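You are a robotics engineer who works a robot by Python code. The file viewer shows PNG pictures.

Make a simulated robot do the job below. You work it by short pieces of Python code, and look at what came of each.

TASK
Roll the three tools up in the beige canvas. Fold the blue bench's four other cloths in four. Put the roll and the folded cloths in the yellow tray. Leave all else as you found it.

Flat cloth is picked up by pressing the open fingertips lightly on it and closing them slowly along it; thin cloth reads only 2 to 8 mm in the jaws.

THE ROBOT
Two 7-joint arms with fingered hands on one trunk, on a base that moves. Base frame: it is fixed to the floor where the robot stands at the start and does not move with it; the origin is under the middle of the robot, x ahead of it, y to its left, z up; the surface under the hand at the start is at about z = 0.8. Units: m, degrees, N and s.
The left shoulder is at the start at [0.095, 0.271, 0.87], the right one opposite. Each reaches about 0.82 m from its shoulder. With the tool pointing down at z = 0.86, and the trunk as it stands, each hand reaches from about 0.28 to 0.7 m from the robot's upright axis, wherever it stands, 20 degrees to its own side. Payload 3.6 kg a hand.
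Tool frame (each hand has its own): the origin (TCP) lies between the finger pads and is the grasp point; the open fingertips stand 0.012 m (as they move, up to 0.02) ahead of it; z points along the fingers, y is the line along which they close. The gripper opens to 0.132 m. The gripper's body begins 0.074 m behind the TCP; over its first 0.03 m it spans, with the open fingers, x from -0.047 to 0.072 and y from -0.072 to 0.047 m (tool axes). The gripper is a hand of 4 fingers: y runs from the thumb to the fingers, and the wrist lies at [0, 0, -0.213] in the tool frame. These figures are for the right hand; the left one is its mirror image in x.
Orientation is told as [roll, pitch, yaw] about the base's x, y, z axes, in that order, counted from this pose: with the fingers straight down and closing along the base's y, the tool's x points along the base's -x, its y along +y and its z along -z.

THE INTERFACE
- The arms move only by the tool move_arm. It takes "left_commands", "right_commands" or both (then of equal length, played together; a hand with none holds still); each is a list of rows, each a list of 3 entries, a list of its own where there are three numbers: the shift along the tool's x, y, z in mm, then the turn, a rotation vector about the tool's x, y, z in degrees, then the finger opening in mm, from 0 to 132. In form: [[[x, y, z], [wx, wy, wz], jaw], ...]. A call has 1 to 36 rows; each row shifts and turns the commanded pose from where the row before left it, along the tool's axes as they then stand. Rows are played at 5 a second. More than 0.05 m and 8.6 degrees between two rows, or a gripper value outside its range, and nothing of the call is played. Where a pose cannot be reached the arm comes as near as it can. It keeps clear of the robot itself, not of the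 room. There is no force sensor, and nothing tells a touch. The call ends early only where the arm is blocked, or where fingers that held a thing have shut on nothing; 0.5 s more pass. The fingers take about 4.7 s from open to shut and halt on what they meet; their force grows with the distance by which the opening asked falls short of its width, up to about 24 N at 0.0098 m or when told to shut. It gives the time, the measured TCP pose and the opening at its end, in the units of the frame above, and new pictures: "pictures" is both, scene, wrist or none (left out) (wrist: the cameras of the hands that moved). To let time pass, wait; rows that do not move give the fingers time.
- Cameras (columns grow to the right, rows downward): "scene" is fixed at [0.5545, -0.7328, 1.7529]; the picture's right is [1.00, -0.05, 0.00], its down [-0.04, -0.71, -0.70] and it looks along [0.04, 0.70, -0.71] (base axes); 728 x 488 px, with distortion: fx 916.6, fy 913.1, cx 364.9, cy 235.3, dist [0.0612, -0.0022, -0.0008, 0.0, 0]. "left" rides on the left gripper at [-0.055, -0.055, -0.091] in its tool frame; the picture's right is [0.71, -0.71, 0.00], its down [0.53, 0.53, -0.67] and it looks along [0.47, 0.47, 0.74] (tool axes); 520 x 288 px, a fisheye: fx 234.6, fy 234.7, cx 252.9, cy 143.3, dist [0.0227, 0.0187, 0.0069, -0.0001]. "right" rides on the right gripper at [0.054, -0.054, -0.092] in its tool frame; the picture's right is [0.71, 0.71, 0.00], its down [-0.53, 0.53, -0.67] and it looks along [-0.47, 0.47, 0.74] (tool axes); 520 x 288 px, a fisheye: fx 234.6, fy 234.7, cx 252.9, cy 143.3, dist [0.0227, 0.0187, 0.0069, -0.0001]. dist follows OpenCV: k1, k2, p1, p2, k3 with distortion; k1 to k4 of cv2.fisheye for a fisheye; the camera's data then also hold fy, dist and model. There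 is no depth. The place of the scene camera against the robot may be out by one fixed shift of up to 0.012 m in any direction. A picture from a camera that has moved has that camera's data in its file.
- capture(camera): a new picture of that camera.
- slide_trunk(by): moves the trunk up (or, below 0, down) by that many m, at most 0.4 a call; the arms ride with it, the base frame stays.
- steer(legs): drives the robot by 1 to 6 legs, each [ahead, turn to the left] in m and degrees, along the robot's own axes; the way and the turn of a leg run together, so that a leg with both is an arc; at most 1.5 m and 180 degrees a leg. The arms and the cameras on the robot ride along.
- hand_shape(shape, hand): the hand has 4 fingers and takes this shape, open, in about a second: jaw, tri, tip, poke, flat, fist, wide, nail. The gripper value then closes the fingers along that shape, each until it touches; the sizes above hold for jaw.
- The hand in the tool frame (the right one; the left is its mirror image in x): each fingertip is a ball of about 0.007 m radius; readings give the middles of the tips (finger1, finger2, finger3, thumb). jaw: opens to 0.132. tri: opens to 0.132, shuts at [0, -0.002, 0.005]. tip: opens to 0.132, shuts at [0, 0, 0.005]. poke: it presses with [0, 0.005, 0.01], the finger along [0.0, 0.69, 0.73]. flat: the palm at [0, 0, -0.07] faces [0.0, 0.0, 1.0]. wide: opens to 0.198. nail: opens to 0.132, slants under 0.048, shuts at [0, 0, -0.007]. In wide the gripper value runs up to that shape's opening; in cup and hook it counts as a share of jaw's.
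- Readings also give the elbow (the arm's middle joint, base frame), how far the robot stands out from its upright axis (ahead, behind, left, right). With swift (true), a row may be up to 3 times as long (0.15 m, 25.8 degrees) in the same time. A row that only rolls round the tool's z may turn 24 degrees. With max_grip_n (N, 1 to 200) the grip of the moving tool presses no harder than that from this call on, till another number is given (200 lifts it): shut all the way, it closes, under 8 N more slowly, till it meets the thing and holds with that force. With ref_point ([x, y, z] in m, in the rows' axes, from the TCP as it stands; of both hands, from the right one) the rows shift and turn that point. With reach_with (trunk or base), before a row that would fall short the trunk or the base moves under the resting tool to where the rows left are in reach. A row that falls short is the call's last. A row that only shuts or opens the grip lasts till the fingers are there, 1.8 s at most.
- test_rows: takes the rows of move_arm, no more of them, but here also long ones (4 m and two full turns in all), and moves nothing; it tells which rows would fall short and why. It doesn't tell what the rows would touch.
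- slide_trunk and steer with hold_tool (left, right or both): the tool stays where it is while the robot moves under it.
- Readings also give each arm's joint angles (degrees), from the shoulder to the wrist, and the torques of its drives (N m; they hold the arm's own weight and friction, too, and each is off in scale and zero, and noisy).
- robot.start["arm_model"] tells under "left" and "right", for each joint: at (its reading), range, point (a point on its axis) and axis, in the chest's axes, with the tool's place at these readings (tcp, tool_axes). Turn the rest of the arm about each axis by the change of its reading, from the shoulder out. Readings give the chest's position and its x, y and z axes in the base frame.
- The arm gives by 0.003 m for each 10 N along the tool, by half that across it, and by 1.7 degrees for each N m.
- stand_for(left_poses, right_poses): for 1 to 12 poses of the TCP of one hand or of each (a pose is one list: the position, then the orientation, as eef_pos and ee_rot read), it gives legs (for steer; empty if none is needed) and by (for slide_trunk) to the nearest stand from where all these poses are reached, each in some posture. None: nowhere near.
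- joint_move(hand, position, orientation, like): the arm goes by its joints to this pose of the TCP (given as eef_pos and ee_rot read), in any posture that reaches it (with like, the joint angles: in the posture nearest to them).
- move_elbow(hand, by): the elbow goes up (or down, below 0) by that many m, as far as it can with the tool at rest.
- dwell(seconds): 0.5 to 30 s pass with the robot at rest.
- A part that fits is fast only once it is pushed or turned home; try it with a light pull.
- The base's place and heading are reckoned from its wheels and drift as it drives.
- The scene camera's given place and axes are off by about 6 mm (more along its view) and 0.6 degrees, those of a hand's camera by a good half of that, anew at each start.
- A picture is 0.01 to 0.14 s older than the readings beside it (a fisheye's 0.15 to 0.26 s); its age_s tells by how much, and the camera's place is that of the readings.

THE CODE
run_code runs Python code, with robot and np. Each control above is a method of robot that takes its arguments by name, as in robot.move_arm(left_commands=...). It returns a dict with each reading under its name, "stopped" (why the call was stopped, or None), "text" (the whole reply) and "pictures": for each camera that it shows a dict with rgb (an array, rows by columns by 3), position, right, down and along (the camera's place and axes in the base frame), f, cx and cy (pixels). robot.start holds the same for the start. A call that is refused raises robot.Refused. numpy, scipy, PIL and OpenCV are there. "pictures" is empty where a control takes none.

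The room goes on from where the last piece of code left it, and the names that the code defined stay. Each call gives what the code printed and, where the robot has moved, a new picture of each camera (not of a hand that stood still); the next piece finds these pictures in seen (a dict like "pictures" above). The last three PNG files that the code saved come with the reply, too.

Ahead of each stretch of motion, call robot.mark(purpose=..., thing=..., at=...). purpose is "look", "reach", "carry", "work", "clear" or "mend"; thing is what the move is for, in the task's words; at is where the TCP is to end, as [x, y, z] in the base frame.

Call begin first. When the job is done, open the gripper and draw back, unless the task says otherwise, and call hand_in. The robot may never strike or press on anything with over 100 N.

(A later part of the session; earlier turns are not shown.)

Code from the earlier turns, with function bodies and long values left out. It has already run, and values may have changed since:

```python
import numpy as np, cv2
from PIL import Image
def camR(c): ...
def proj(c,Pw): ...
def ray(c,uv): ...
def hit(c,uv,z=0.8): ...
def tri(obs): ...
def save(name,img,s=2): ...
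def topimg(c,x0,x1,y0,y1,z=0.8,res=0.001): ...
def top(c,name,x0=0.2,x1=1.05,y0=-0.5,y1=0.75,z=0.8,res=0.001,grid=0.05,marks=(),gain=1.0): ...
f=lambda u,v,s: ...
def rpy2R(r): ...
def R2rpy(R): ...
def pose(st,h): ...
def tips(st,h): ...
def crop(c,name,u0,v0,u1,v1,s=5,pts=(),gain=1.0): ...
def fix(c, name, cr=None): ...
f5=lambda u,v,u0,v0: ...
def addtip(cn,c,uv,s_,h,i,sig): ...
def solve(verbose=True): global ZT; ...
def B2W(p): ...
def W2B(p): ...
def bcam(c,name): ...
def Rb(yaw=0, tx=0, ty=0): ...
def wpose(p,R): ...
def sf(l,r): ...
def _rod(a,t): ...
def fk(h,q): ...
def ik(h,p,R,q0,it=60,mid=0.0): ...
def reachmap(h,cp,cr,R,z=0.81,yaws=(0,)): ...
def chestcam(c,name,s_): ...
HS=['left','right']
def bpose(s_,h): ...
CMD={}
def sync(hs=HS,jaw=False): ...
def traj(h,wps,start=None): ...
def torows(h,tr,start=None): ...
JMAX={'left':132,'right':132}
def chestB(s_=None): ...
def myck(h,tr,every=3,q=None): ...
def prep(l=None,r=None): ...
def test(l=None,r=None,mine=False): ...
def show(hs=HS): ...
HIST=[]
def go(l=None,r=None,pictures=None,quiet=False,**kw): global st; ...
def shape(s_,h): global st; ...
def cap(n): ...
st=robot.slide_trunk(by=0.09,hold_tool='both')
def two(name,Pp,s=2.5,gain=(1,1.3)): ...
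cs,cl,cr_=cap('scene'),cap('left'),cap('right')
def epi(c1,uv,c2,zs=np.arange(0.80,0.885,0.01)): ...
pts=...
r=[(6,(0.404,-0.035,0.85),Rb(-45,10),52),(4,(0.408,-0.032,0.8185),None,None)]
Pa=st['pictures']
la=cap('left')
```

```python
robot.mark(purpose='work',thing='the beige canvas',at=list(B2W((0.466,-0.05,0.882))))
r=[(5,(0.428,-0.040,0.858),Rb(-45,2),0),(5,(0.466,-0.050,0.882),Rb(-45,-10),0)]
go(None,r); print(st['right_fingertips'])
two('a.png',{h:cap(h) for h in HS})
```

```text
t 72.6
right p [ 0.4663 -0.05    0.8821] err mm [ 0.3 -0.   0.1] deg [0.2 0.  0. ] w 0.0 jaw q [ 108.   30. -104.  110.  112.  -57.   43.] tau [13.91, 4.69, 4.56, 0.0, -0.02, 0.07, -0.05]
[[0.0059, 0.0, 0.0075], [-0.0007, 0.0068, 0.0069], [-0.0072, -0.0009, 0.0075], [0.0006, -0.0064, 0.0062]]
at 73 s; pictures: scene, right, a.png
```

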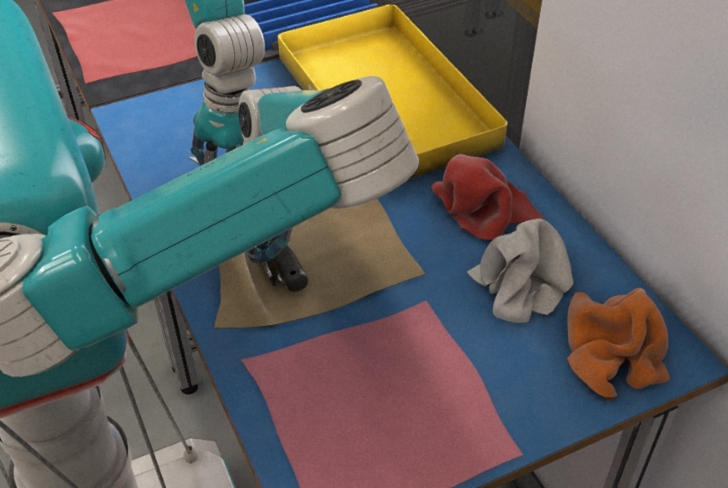

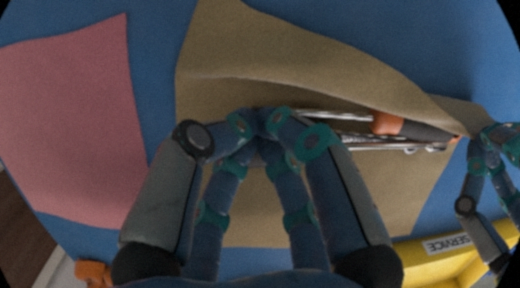

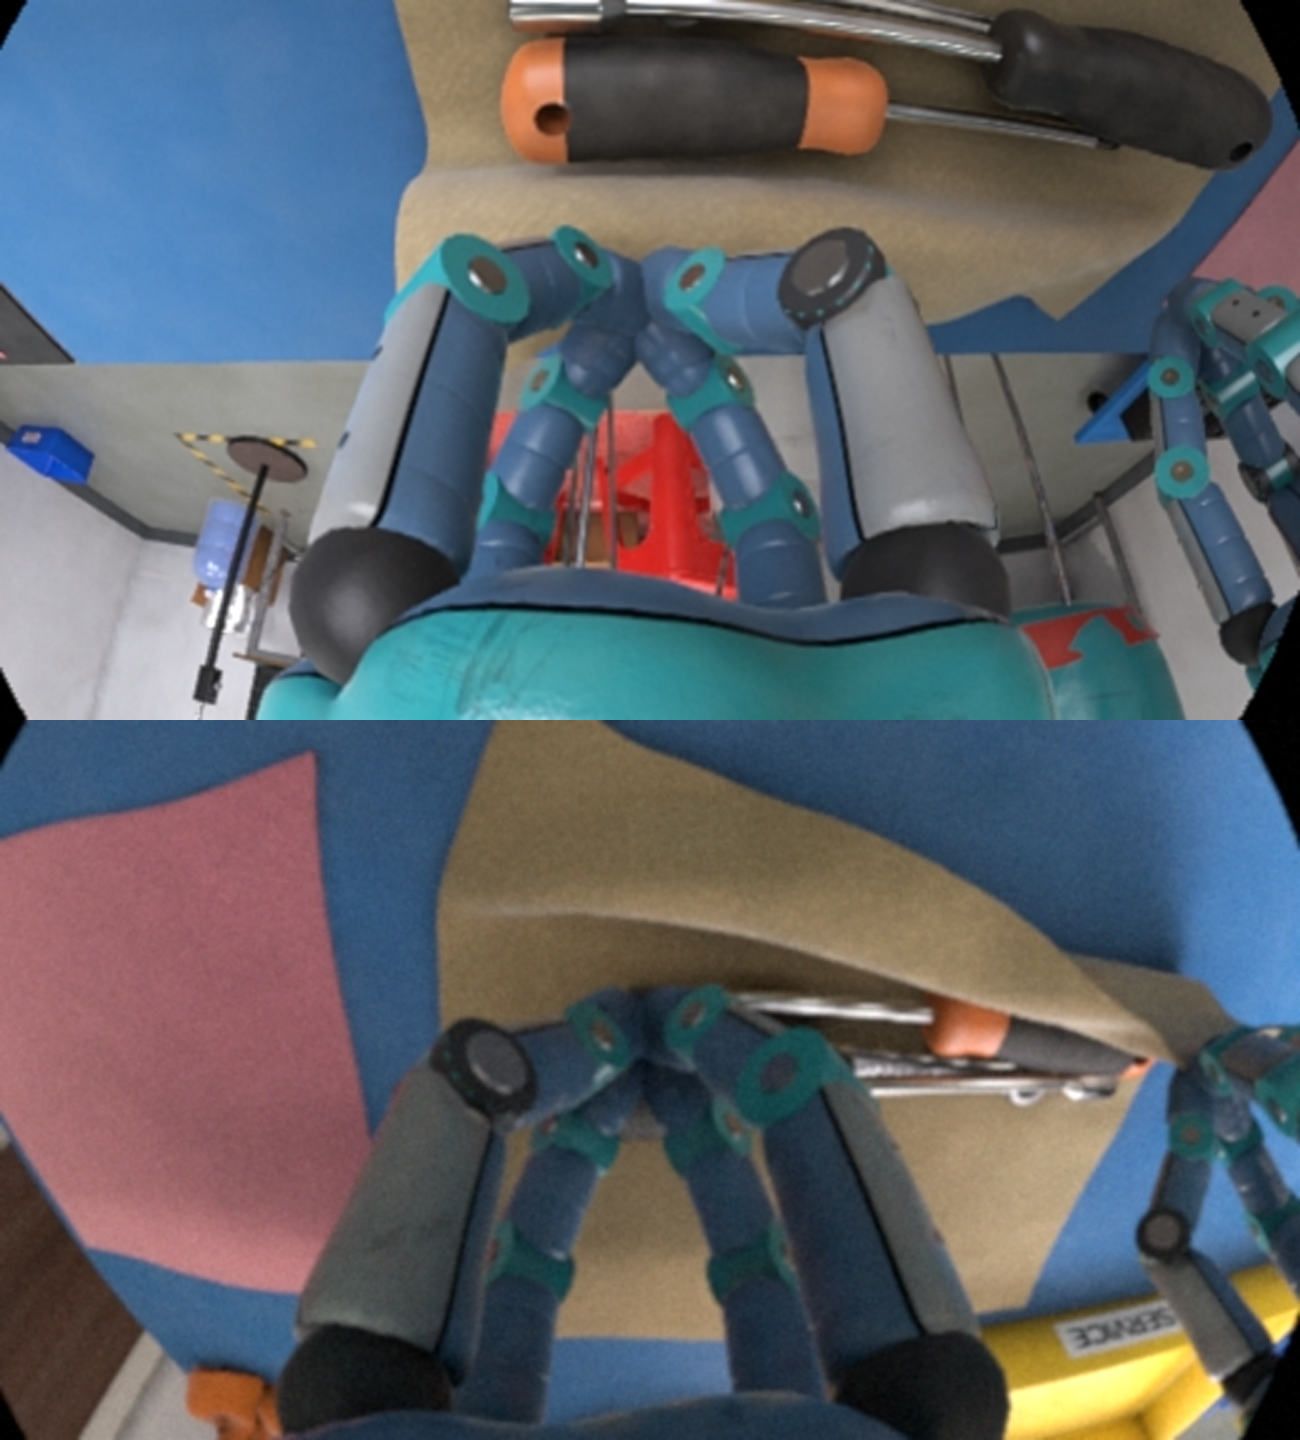

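```python
robot.mark(purpose='work',thing='the beige canvas',at=list(B2W((0.540,0.120,0.856))))
l=[(5,(0.505,0.117,0.876),Rb(45,-18,-8),0),(5,(0.542,0.120,0.858),Rb(45,-25,-15),0)]
r=[(10,(0.44,-0.06,0.915),Rb(-45,0,10),52)]
test(l,r)
go(l,r)
two('a.png',{h:cap(h) for h in HS})
```

```text
left rows 10 max step 9.8 mm 2.4 deg
right rows 10 max step 5.5 mm 1.6 deg
every row is in reach
left fingertips at the last pose, as now bent (base frame): [[0.459, 0.318, 0.856], [0.452, 0.316, 0.858], [0.456, 0.31, 0.86], [0.463, 0.311, 0.855]]
right fingertips at the last pose, as now bent (base frame): [[0.424, 0.113, 0.908], [0.433, 0.117, 0.908], [0.436, 0.108, 0.907], [0.427, 0.104, 0.908]]
t 75.0
left p [0.5418 0.1202 0.858 ] err mm [-0.2  0.2  0. ] deg [-0.1 -0.   0. ] w 0.0145 jaw q [  98.   44. -111.   92.  -42.   60.   -4.] tau [15.52, 3.35, 4.9, -1.76, 0.16, 0.03, 0.05]
right p [ 0.4398 -0.0595  0.9154] err mm [-0.2  0.5  0.4] deg [0.2 0.  0.1] w 0.0517 jaw q [ 116.   39. -106.  129.   95.  -44.   62.] tau [12.32, 4.54, 4.08, -0.32, -0.03, 0.08, -0.1]
at 75 s; pictures: scene, right, left, a.png
```

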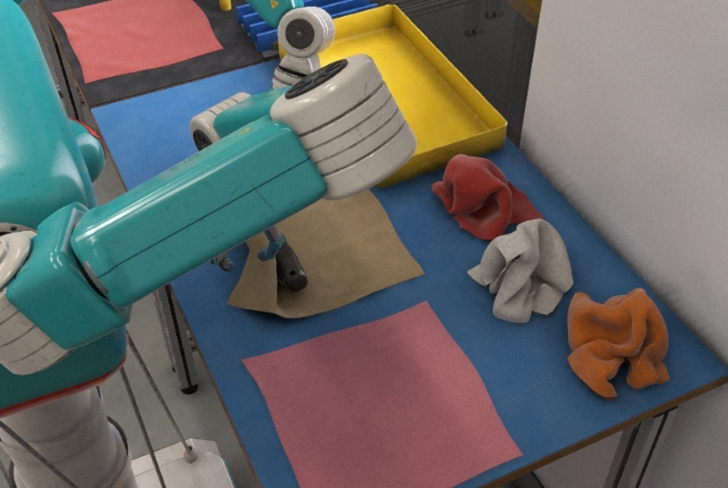

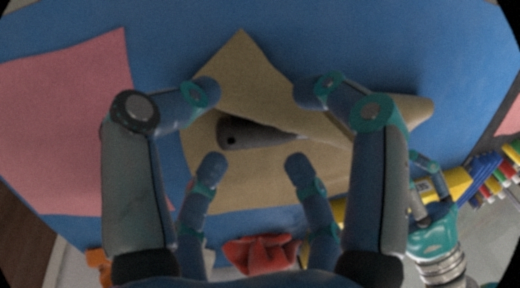

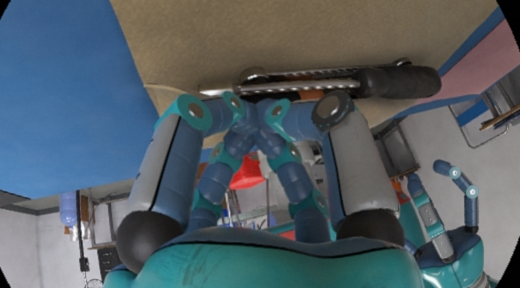

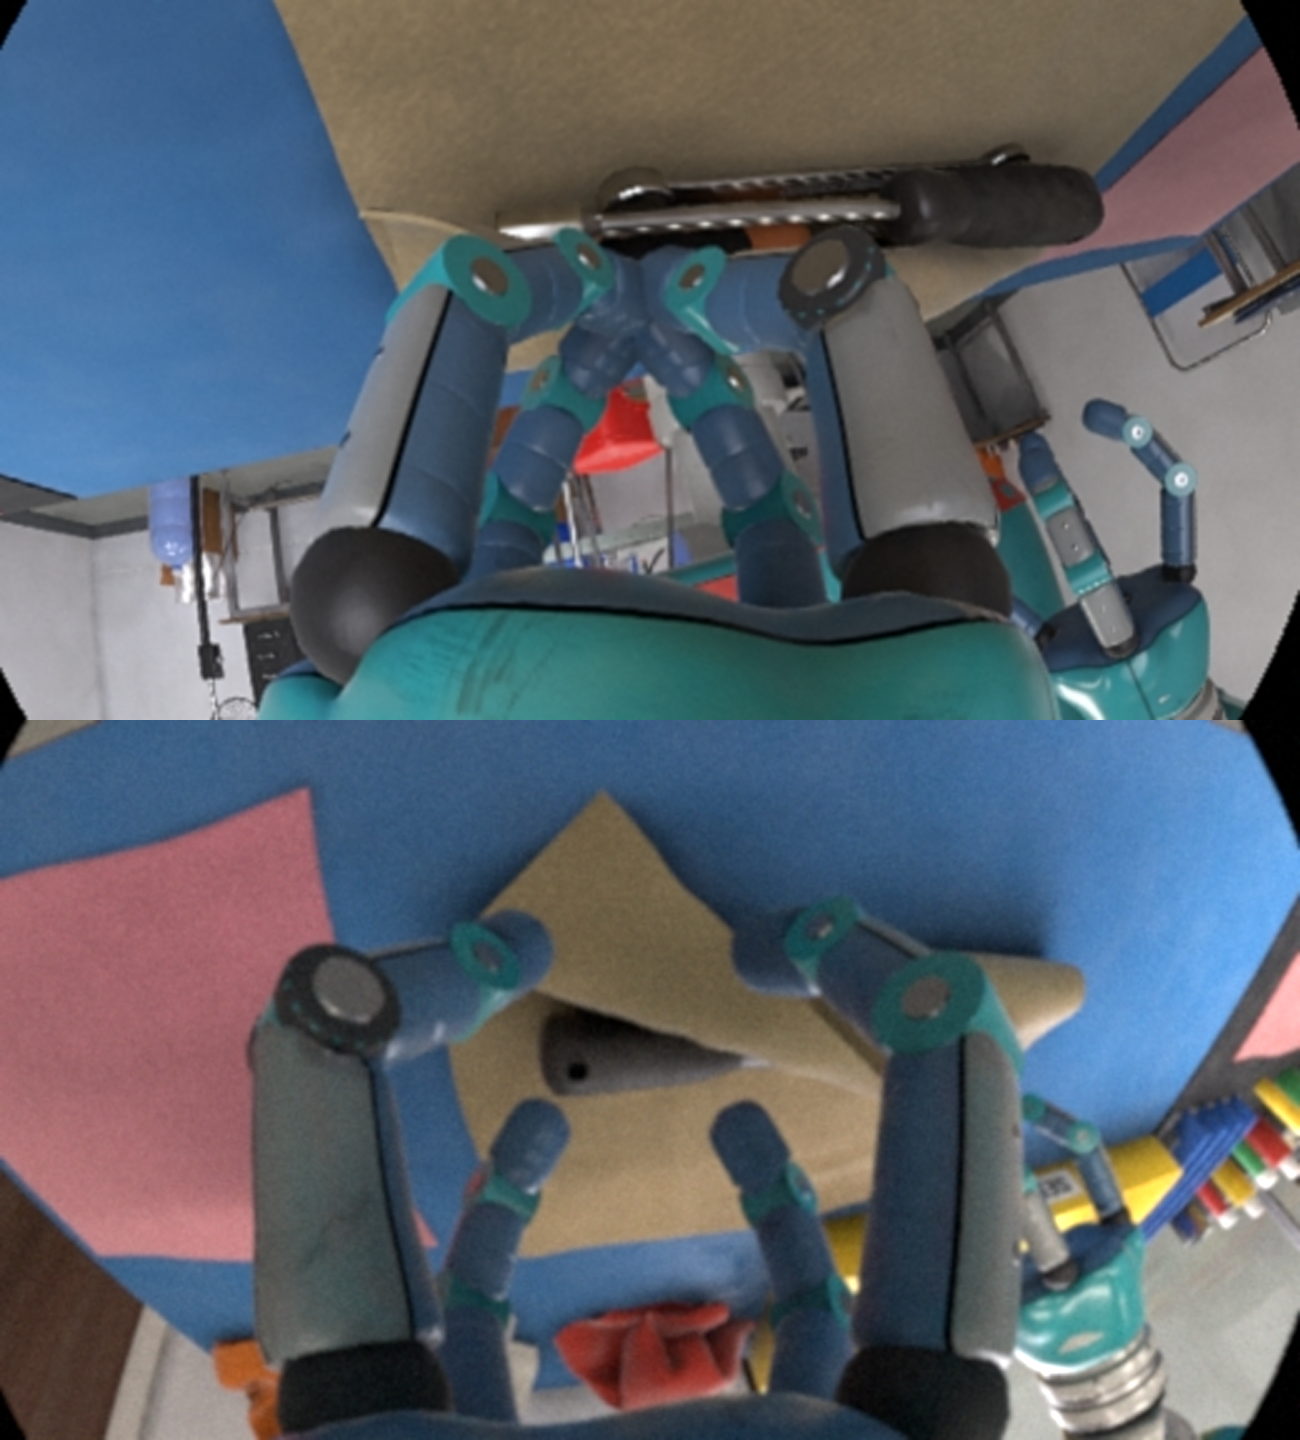

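```python
cs,cl,cr_=cap('scene'),cap('left'),cap('right')
crop(cs,'a.png',190,180,430,350,6)
print(tri([(cs,(227.5,304)),(cr_,f(603,70,2.5))]))
crop(cr_,'b.png',160,0,460,230,5,gain=1.3)
top(cr_,'t.png',0.33,0.72,-0.17,0.22,z=0.803,res=0.0005,grid=0.02,gain=1.3)
```

```text
(array([ 0.4141, -0.0522,  0.7997]), [0.0006802169453974438, 0.0006834939173545959])
at 75 s; pictures: a.png, b.png, t.png
```

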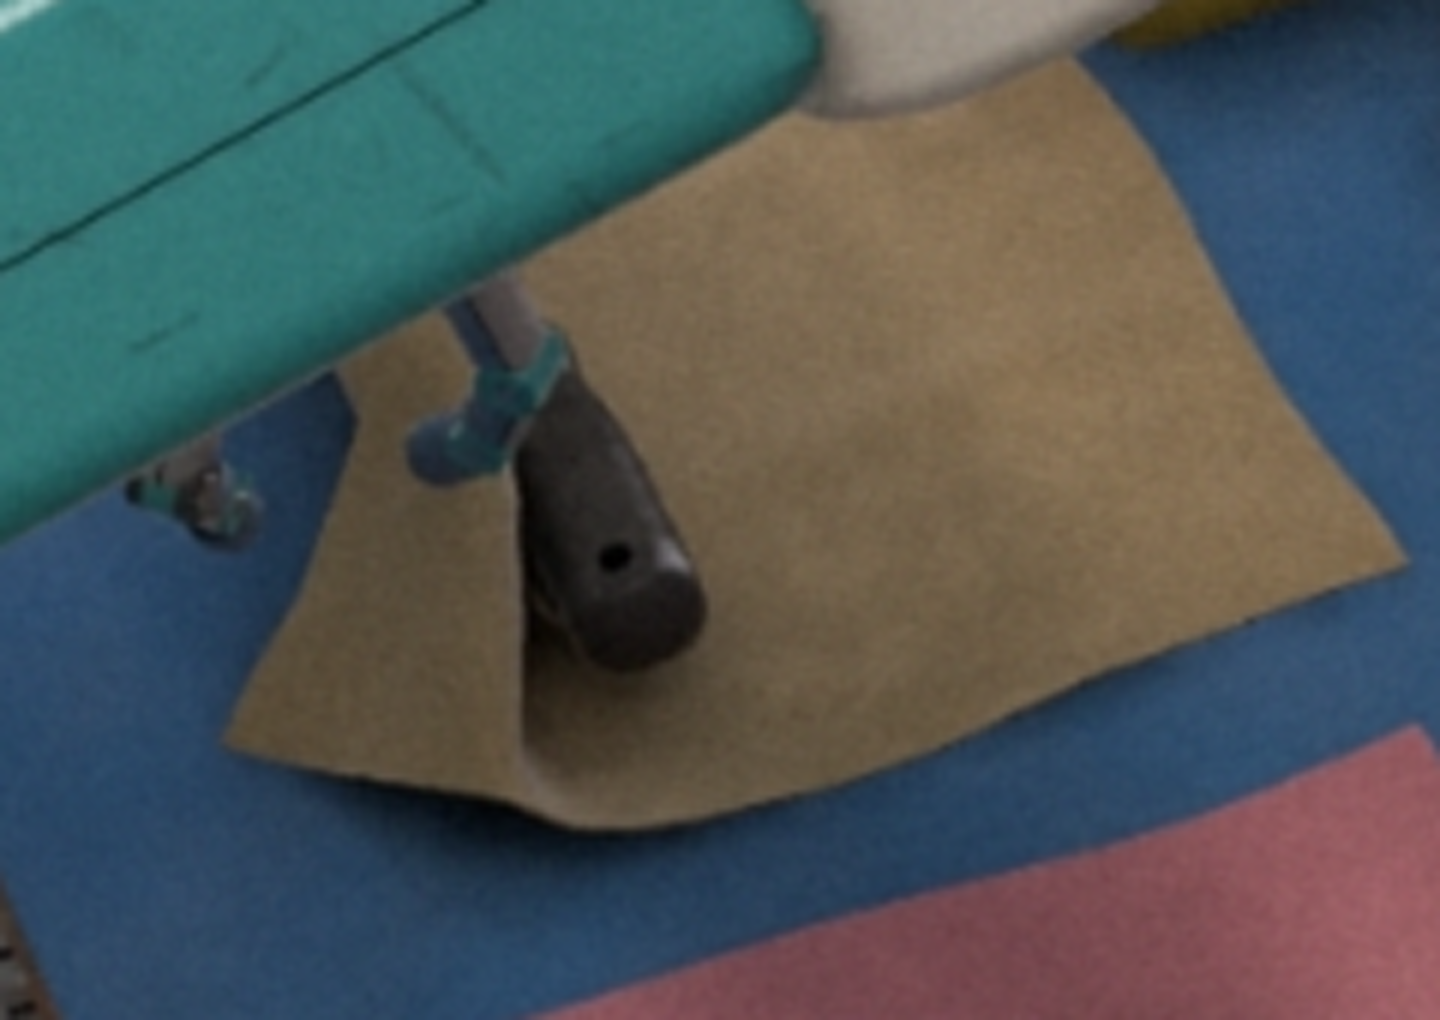

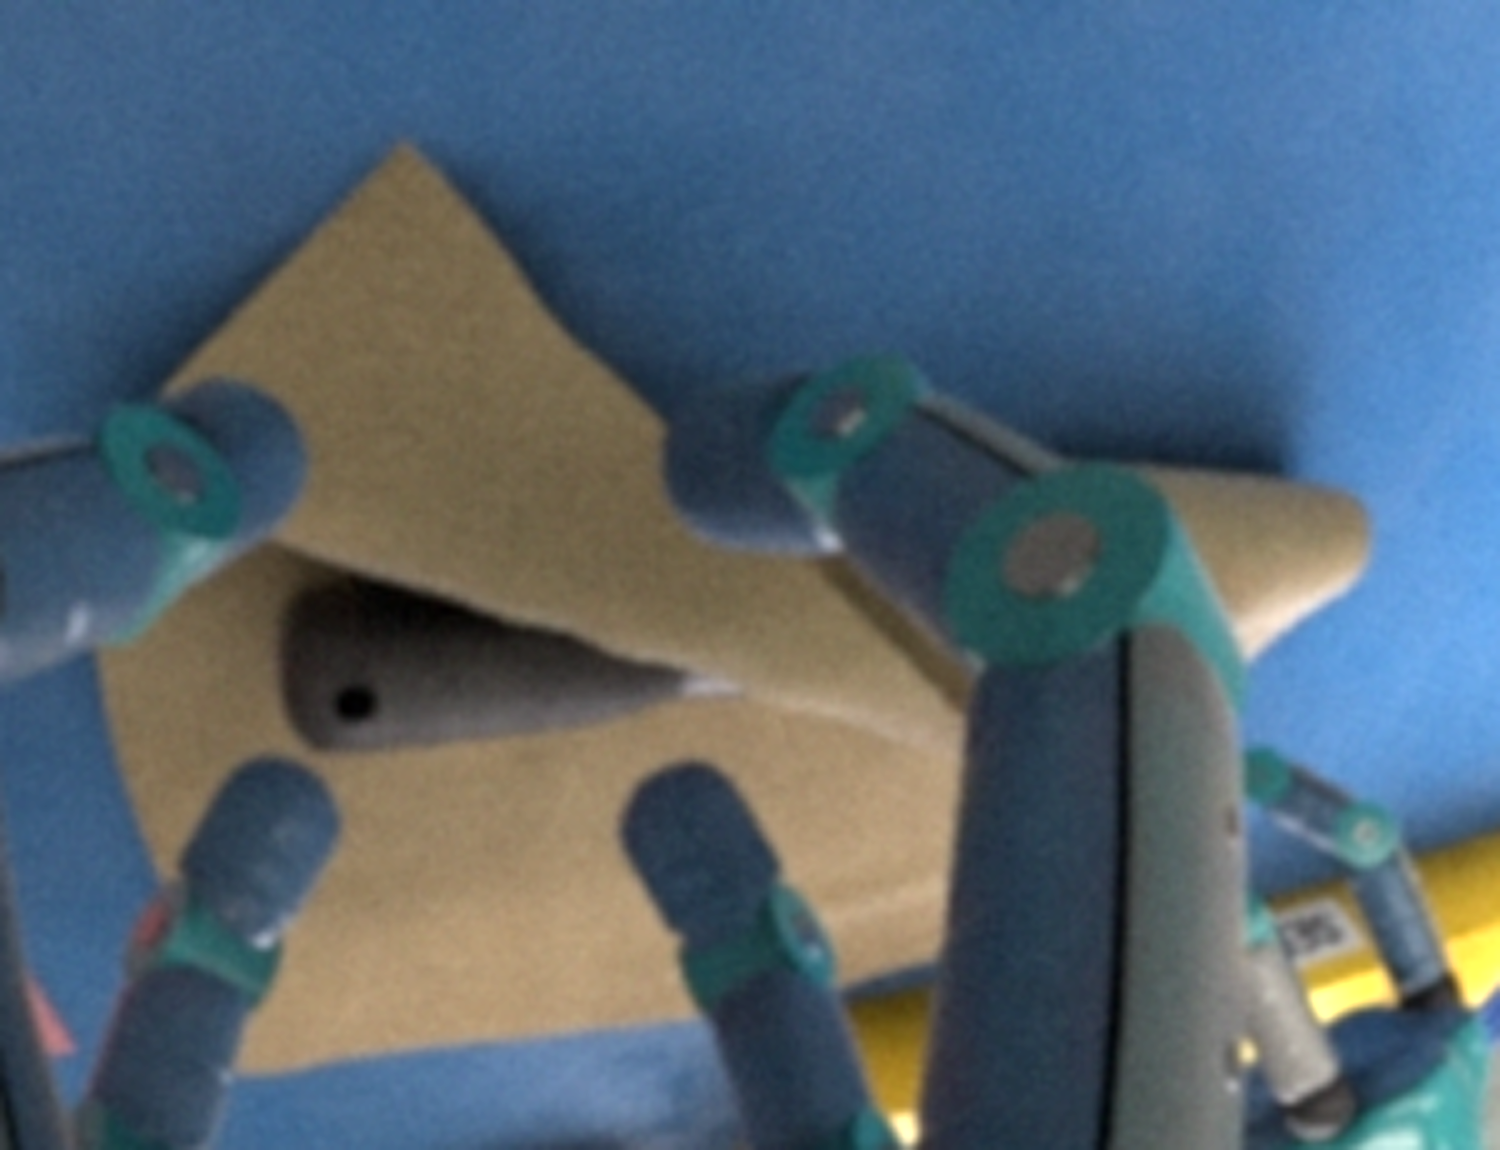

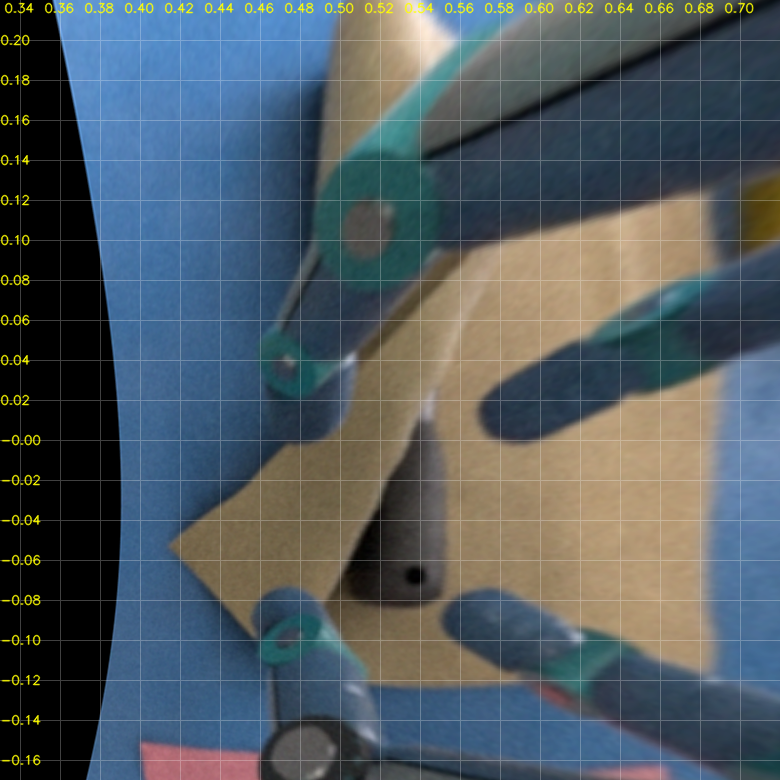

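```python
robot.mark(purpose='mend',thing='the beige canvas',at=list(B2W((0.388,0.108,0.828))))
shape('tip','right')
l=[(4,(0.500,0.118,0.879),Rb(45,-17,-8),0),(4,(0.452,0.115,0.880),Rb(45,-8,-3),0),(4,(0.410,0.111,0.857),Rb(45,-2),0),(4,(0.388,0.108,0.828),Rb(45),0)]
r=[(16,(0.40,-0.08,0.895),Rb(-12),70)]
test(l,r)
go(l,r)
print(st['right_fingertips'])
top(cap('right'),'t.png',0.33,0.72,-0.17,0.22,z=0.803,res=0.0005,grid=0.02,gain=1.3)
```

```text
right tip 0.1318 [[0.0936, 0.0004, -0.0071], [-0.0001, 0.0711, 0.0057], [-0.0927, -0.0009, -0.0075], [0.0001, -0.0732, 0.0057]]
left rows 16 max step 13.7 mm 2.9 deg
right rows 16 max step 3.9 mm 2.4 deg
every row is in reach
left fingertips at the last pose, as now bent (base frame): [[0.321, 0.249, 0.828], [0.313, 0.248, 0.827], [0.317, 0.241, 0.828], [0.326, 0.242, 0.827]]
right fingertips at the last pose, as now bent (base frame): [[0.308, 0.06, 0.901], [0.389, 0.146, 0.888], [0.492, 0.092, 0.901], [0.414, 0.004, 0.888]]
t 80.0
left p [0.3876 0.1081 0.8285] err mm [-0.4  0.1  0.5] deg [ 0.3 -0.  -0.1] w 0.0145 jaw q [ 126.   19. -132.  136. -111.   26.   95.] tau [10.36, 3.43, 2.44, -0.85, -0.14, -0.02, 0.1]
right p [ 0.4004 -0.08    0.8954] err mm [ 0.4 -0.   0.4] deg [-0.1 -0.1  0.1] w 0.0669 tip q [ 118.   32. -107.  133.   94.  -51.   39.] tau [11.07, 5.08, 3.67, -0.19, 0.06, -0.03, -0.12]
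[[0.0965, -0.0001, -0.0085], [-0.0002, 0.0382, 0.0054], [-0.0938, 0.0003, -0.0074], [-0.0002, -0.0419, 0.0053]]
at 80 s; pictures: scene, right, left, t.png
```

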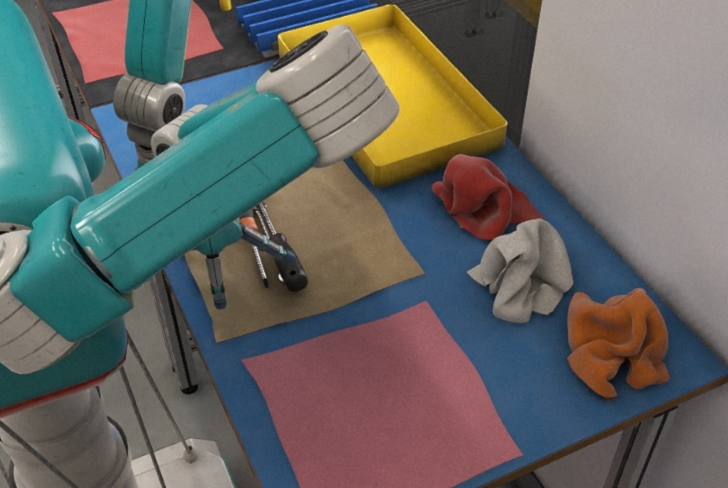

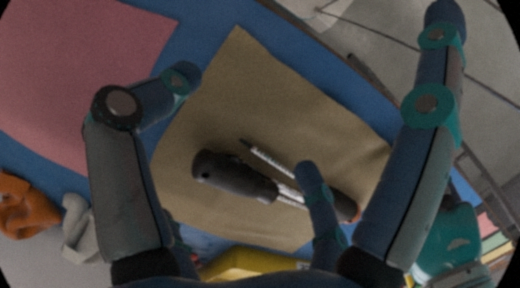

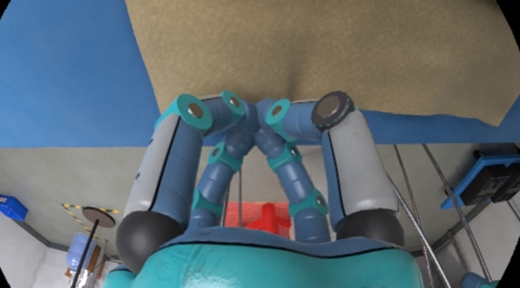

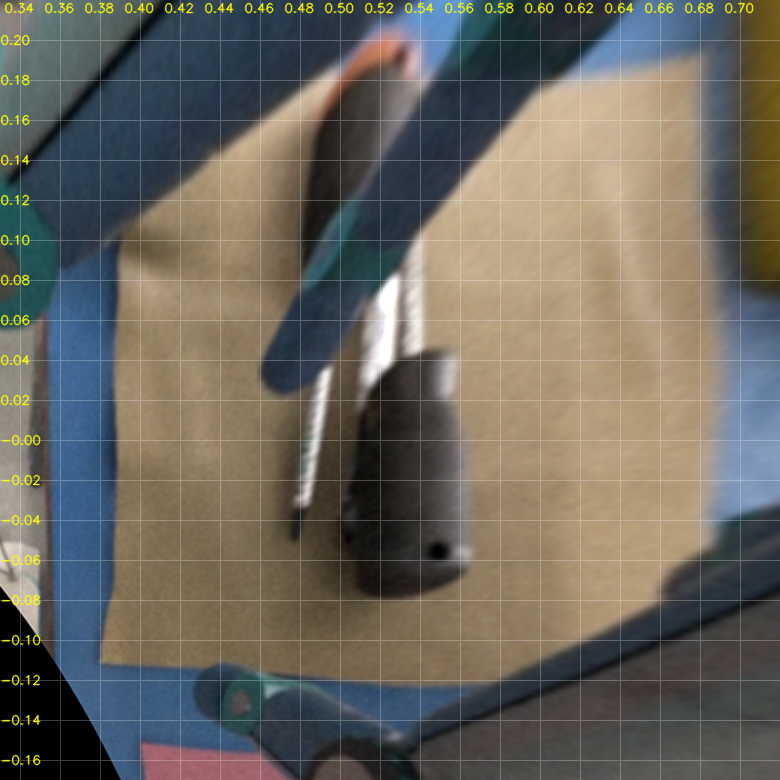

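```python
robot.mark(purpose='reach',thing='the beige canvas',at=list(B2W((0.397,-0.062,0.8115))))
r=[(6,(0.397,-0.062,0.822),Rb(-15),68),(2,(0.397,-0.062,0.8115),None,None)]
go(None,r,max_grip_n=24)
l=[(12,(0.388,0.098,0.828),None,0)]
r=[(12,(0.397,-0.052,0.8115),None,24)]
go(l,r); print(st['right_fingertips'])
```

```text
t 82.1
right p [ 0.3973 -0.0612  0.8136] err mm [0.3 0.8 2.1] deg [ 0.2  0.1 -0. ] w 0.0684 tip q [ 108.   20. -114.  125.   80.  -48.   51.] tau [10.51, 4.67, 2.4, 0.4, -0.02, -0.1, -0.17]
STOPPED: stopped in row 2 (right hand): the held thing left the tool; the commanded pose is now the measured one
t: 83.8
left_eef_pos: [0.3195, 0.2447, 0.8278]
left_ee_rot: [0.2, -0.2, 67.0]
left_gripper_width: 0.0145
left_shape: jaw
left_fingertips: [[-0.0041, 0.0005, -0.0001], [0.0003, 0.0064, 0.0012], [0.0043, 0.0004, -0.0001], [0.0002, -0.007, 0.0024]]
left_joint angles: [125.6, 18.8, -131.6, 136.1, -111.2, 26.3, 94.5]
left_joint torques: [11.25, 4.1, 2.12, -0.47, -0.03, -0.09, 0.08]
left_elbow: [0.3501,
left p [0.3879 0.1072 0.8278] err mm [-0.1  9.2 -0.2] deg [0.3 0.  0. ] w 0.0145 jaw q [ 126.   19. -132.  136. -111.   26.   94.] tau [11.25, 4.1, 2.12, -0.47, -0.03, -0.09, 0.08]
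right p [ 0.3975 -0.0596  0.8142] err mm [ 0.5 -7.6  2.7] deg [0.1 0.2 0.1] w 0.068 tip q [ 108.   20. -113.  125.   81.  -48.   50.] tau [11.29, 4.81, 2.87, 0.7, -0.12, 0.02, -0.07]
Traceback (most recent call last):
  File "code42", line 7, in <module>
    go(l,r); print(st['right_fingertips'])
    ~~^^^^^
RuntimeError: stopped
at 84 s; pictures: scene, right
```

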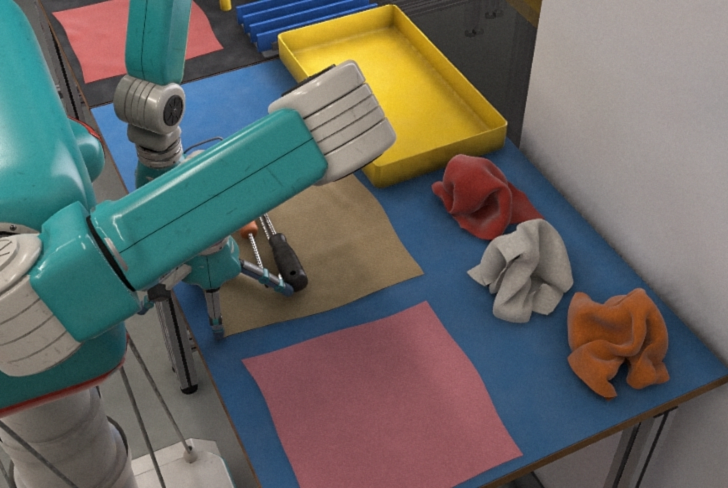

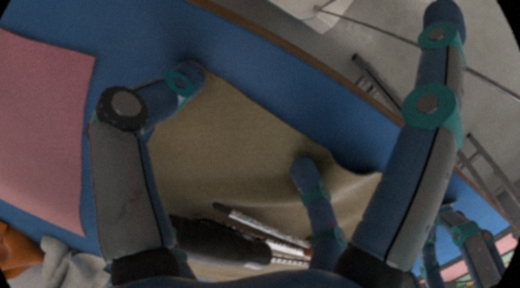

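```python
lib8=r'''
import re
def go(l=None,r=None,pictures=None,quiet=False,resume=0,**kw):
    global st
    tr,n=prep(l,r); a=0
    while a<n:
        k=int(np.ceil((n-a)/36)); b=a+int(np.ceil((n-a)/k))
        rows={h:torows(h,tr[h][a:b]) for h in tr}
        if not kw.get('swift'):
            for h in rows:
                for x in rows[h]:
                    assert np.linalg.norm(x[0])<=50 and np.linalg.norm(x[1])<=8.6,('step',h,x)
        o=robot.move_arm(**{h+'_commands':rows[h] for h in rows},pictures=(pictures if (pictures and b==n) else 'none'),**kw)
        st=o; HIST.append(o)
        if o['stopped']:
            m=re.search(r'row (\d+)',o['stopped']); i=a+int(m.group(1)) if m else b
            print('STOPPED at',i,'of',n,':',o['stopped'])
            for h in tr: CMD[h][2]=float(np.clip(tr[h][min(i,n)-1][2],0,JMAX[h]))
            sync(list(tr))
            if resume>0 and 'left the tool' in o['stopped']:
                resume-=1; a=min(i,n-1); continue
            show(list(tr)); raise RuntimeError('stopped')
        for h in tr: CMD[h]=[tr[h][b-1][0],tr[h][b-1][1],float(np.clip(tr[h][b-1][2],0,JMAX[h]))]
        a=b
    if not quiet: print('t',st['t']); show(list(tr))
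    return o
def two(name,Pp,s=2.5,gain=(1,1.3)):
    Image.fromarray(np.vstack([np.clip(cv2.resize(Pp[h]['rgb'],None,fx=s,fy=s,interpolation=cv2.INTER_CUBIC)*float(g),0,255).astype(np.uint8) for h,g in zip(HS,gain) if h in Pp])).save(name)
'''
open('lib8.py','w').write(lib8); exec(lib8)
CMD['right'][2]=64
l=[(12,(0.388,0.098,0.828),None,0)]
r=[(1,(0.397,-0.0596,0.8115),None,61),(11,(0.397,-0.052,0.8115),None,24)]
go(l,r,resume=3); print(st['right_fingertips'])
```

```text
t 91.6
left p [0.3884 0.0975 0.8277] err mm [ 0.4 -0.5 -0.3] deg [-0.   0.  -0.1] w 0.0145 jaw q [ 126.   17. -131.  135. -109.   26.   93.] tau [10.78, 3.88, 2.19, -0.64, -0.1, -0.1, 0.09]
right p [ 0.3968 -0.0519  0.8102] err mm [-0.2  0.1 -1.3] deg [ 0.   0.1 -0.1] w 0.0167 tip q [ 108.   19. -113.  124.   81.  -48.   51.] tau [11.81, 4.62, 3.81, 0.87, -0.04, -0.03, -0.08]
[[0.0884, -0.0001, -0.0021], [0.0007, 0.0057, 0.0002], [-0.0881, 0.0, -0.0027], [0.0003, -0.0096, 0.0022]]
at 92 s; pictures: scene, right, left
```

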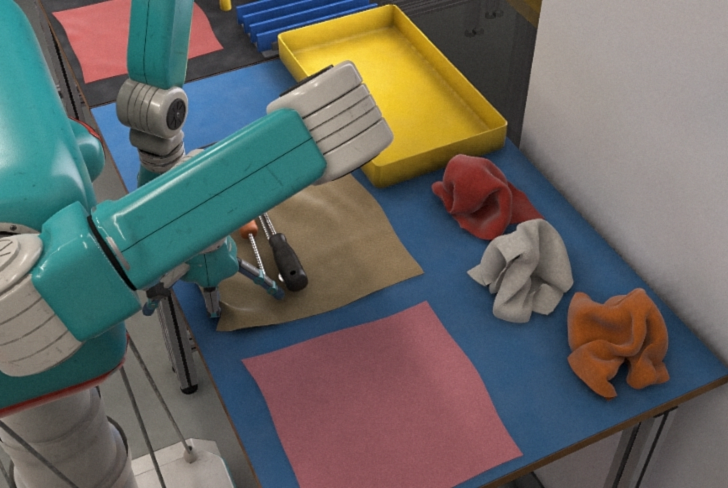

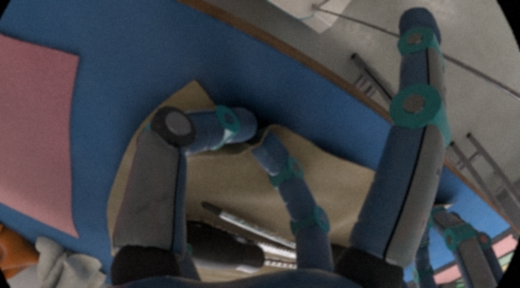

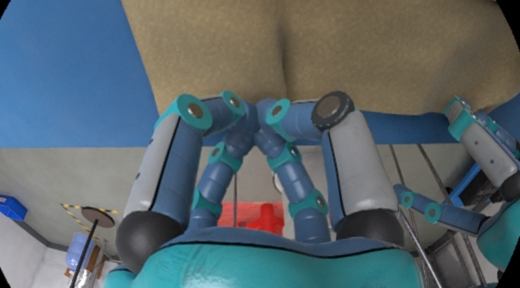

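```python
crop(fix(seen['right'],'right'),'a.png',130,50,400,240,5,tips(st,'right'),gain=1.6)
print(st['text'][:200])
```

```text
t: 91.6
left_eef_pos: [0.3236, 0.2359, 0.8277]
left_ee_rot: [0.2, -0.2, 66.9]
left_gripper_width: 0.0145
left_shape: jaw
left_fingertips: [[-0.0041, 0.0005, -0.0001], [0.0003, 0.0064, 0.0012], [0.0043
at 92 s; pictures: a.png
```

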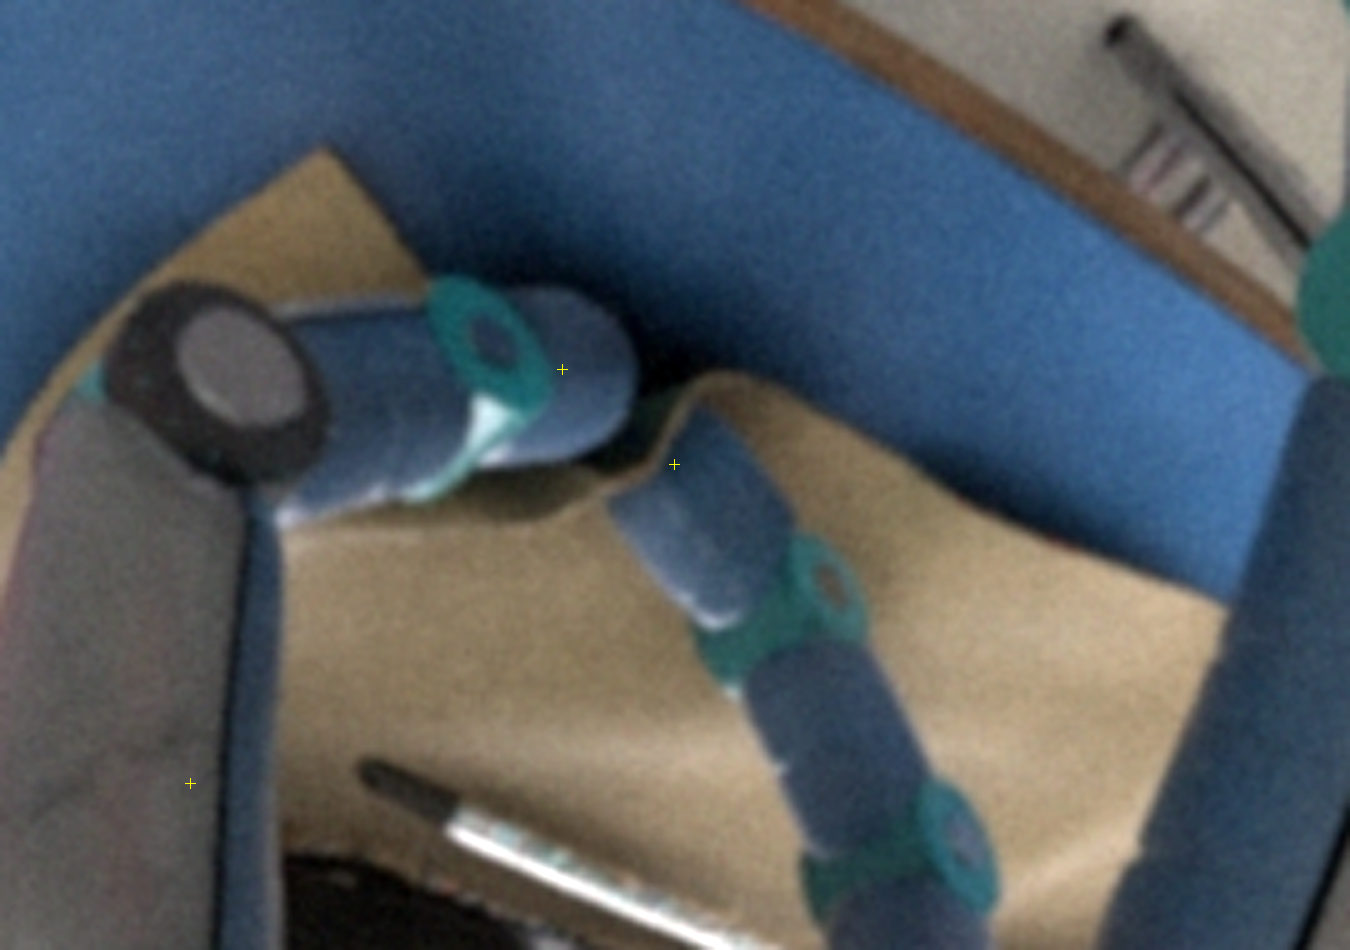

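```python
robot.mark(purpose='work',thing='the beige canvas',at=list(B2W((0.42,-0.05,0.862))))
go(None,[(1,None,None,0)]); print(st['right_fingertips'])
l=[(4,(0.394,0.100,0.842),None,0),(4,(0.414,0.108,0.864),None,0)]
r=[(4,(0.402,-0.051,0.838),None,0),(4,(0.420,-0.050,0.862),None,0)]
go(l,r); print(st['right_fingertips'])
```

```text
t 92.7
right p [ 0.3969 -0.0521  0.8103] err mm [-0.1 -0.1 -1.2] deg [ 0.  -0.  -0.1] w 0.0128 tip q [ 108.   19. -113.  124.   81.  -48.   51.] tau [12.56, 4.75, 3.84, 1.05, -0.05, -0.04, -0.08]
[[0.0792, 0.0002, 0.0019], [-0.0002, 0.0039, -0.0002], [-0.0799, -0.0001, 0.0018], [-0.0003, -0.0062, 0.0008]]
t 94.8
left p [0.4142 0.1078 0.8645] err mm [ 0.2 -0.2  0.5] deg [-0.1  0.1 -0.1] w 0.0145 jaw q [ 132.   24. -132.  134.  -90.   23.   71.] tau [10.62, 4.3, 1.67, -1.69, 0.02, 0.06, 0.04]
right p [ 0.4202 -0.0508  0.8615] err mm [ 0.2 -0.8 -0.5] deg [ 0.   0.1 -0.1] w 0.0128 tip q [ 113.   25. -108.  124.   92.  -50.   40.] tau [12.82, 5.1, 4.11, -0.04, 0.06, -0.13, -0.16]
[[0.0747, 0.0005, 0.0043], [-0.0002, 0.0039, -0.0002], [-0.0746, -0.0004, 0.0044], [-0.0003, -0.0062, 0.0008]]
at 95 s; pictures: scene, right, left
```

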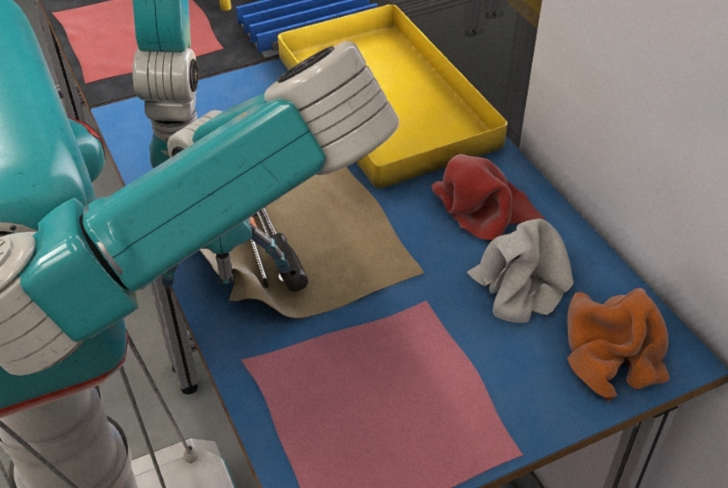

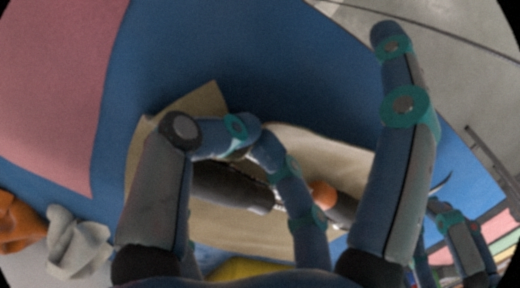

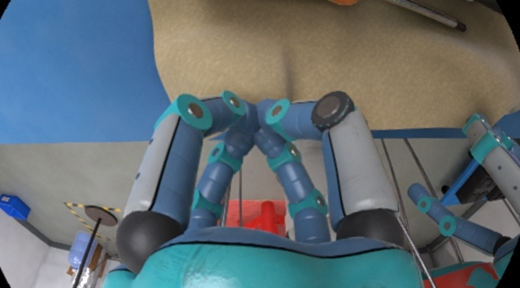

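```python
robot.mark(purpose='work',thing='the beige canvas',at=list(B2W((0.545,-0.05,0.852))))
l=[(4,(0.452,0.113,0.881),Rb(45,-8),0),(5,(0.503,0.117,0.878),Rb(45,-17),0),(5,(0.545,0.120,0.853),Rb(45,-25),0)]
r=[(4,(0.456,-0.050,0.881),Rb(-15,-5),0),(5,(0.506,-0.050,0.877),Rb(-15,-10),0),(5,(0.548,-0.050,0.851),Rb(-15,-15),0)]
test(l,r)
go(l,r); print(st['right_fingertips'])
two('a.png',{h:cap(h) for h in HS}); crop(cap('scene'),'b.png',190,130,430,350,5)
```

```text
left rows 14 max step 12.2 mm 2.2 deg
right rows 14 max step 11.9 mm 1.3 deg
every row is in reach
left fingertips at the last pose, as now bent (base frame): [[0.462, 0.319, 0.851], [0.455, 0.317, 0.853], [0.459, 0.311, 0.854], [0.466, 0.312, 0.849]]
right fingertips at the last pose, as now bent (base frame): [[0.454, 0.15, 0.864], [0.526, 0.162, 0.849], [0.598, 0.166, 0.827], [0.527, 0.152, 0.849]]
t 97.9
left p [0.5451 0.119  0.8525] err mm [ 0.1 -1.  -0.5] deg [-0. -0.  0.] w 0.0145 jaw q [ 103.   34. -117.   86.  -45.   67.    4.] tau [15.83, 3.66, 4.04, -2.3, 0.02, 0.08, 0.11]
right p [ 0.5478 -0.051   0.8498] err mm [-0.2 -1.  -1.2] deg [ 0.  -0.2  0.1] w 0.0128 tip q [  98.   26. -102.   86.  117.  -68.   -7.] tau [15.39, 4.93, 4.83, -0.14, -0.05, -0.09, -0.06]
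[[0.0747, 0.0005, 0.0043], [-0.0002, 0.0039, -0.0002], [-0.0746, -0.0004, 0.0044], [-0.0003, -0.0062, 0.0008]]
at 98 s; pictures: scene, right, left, a.png, b.png
```

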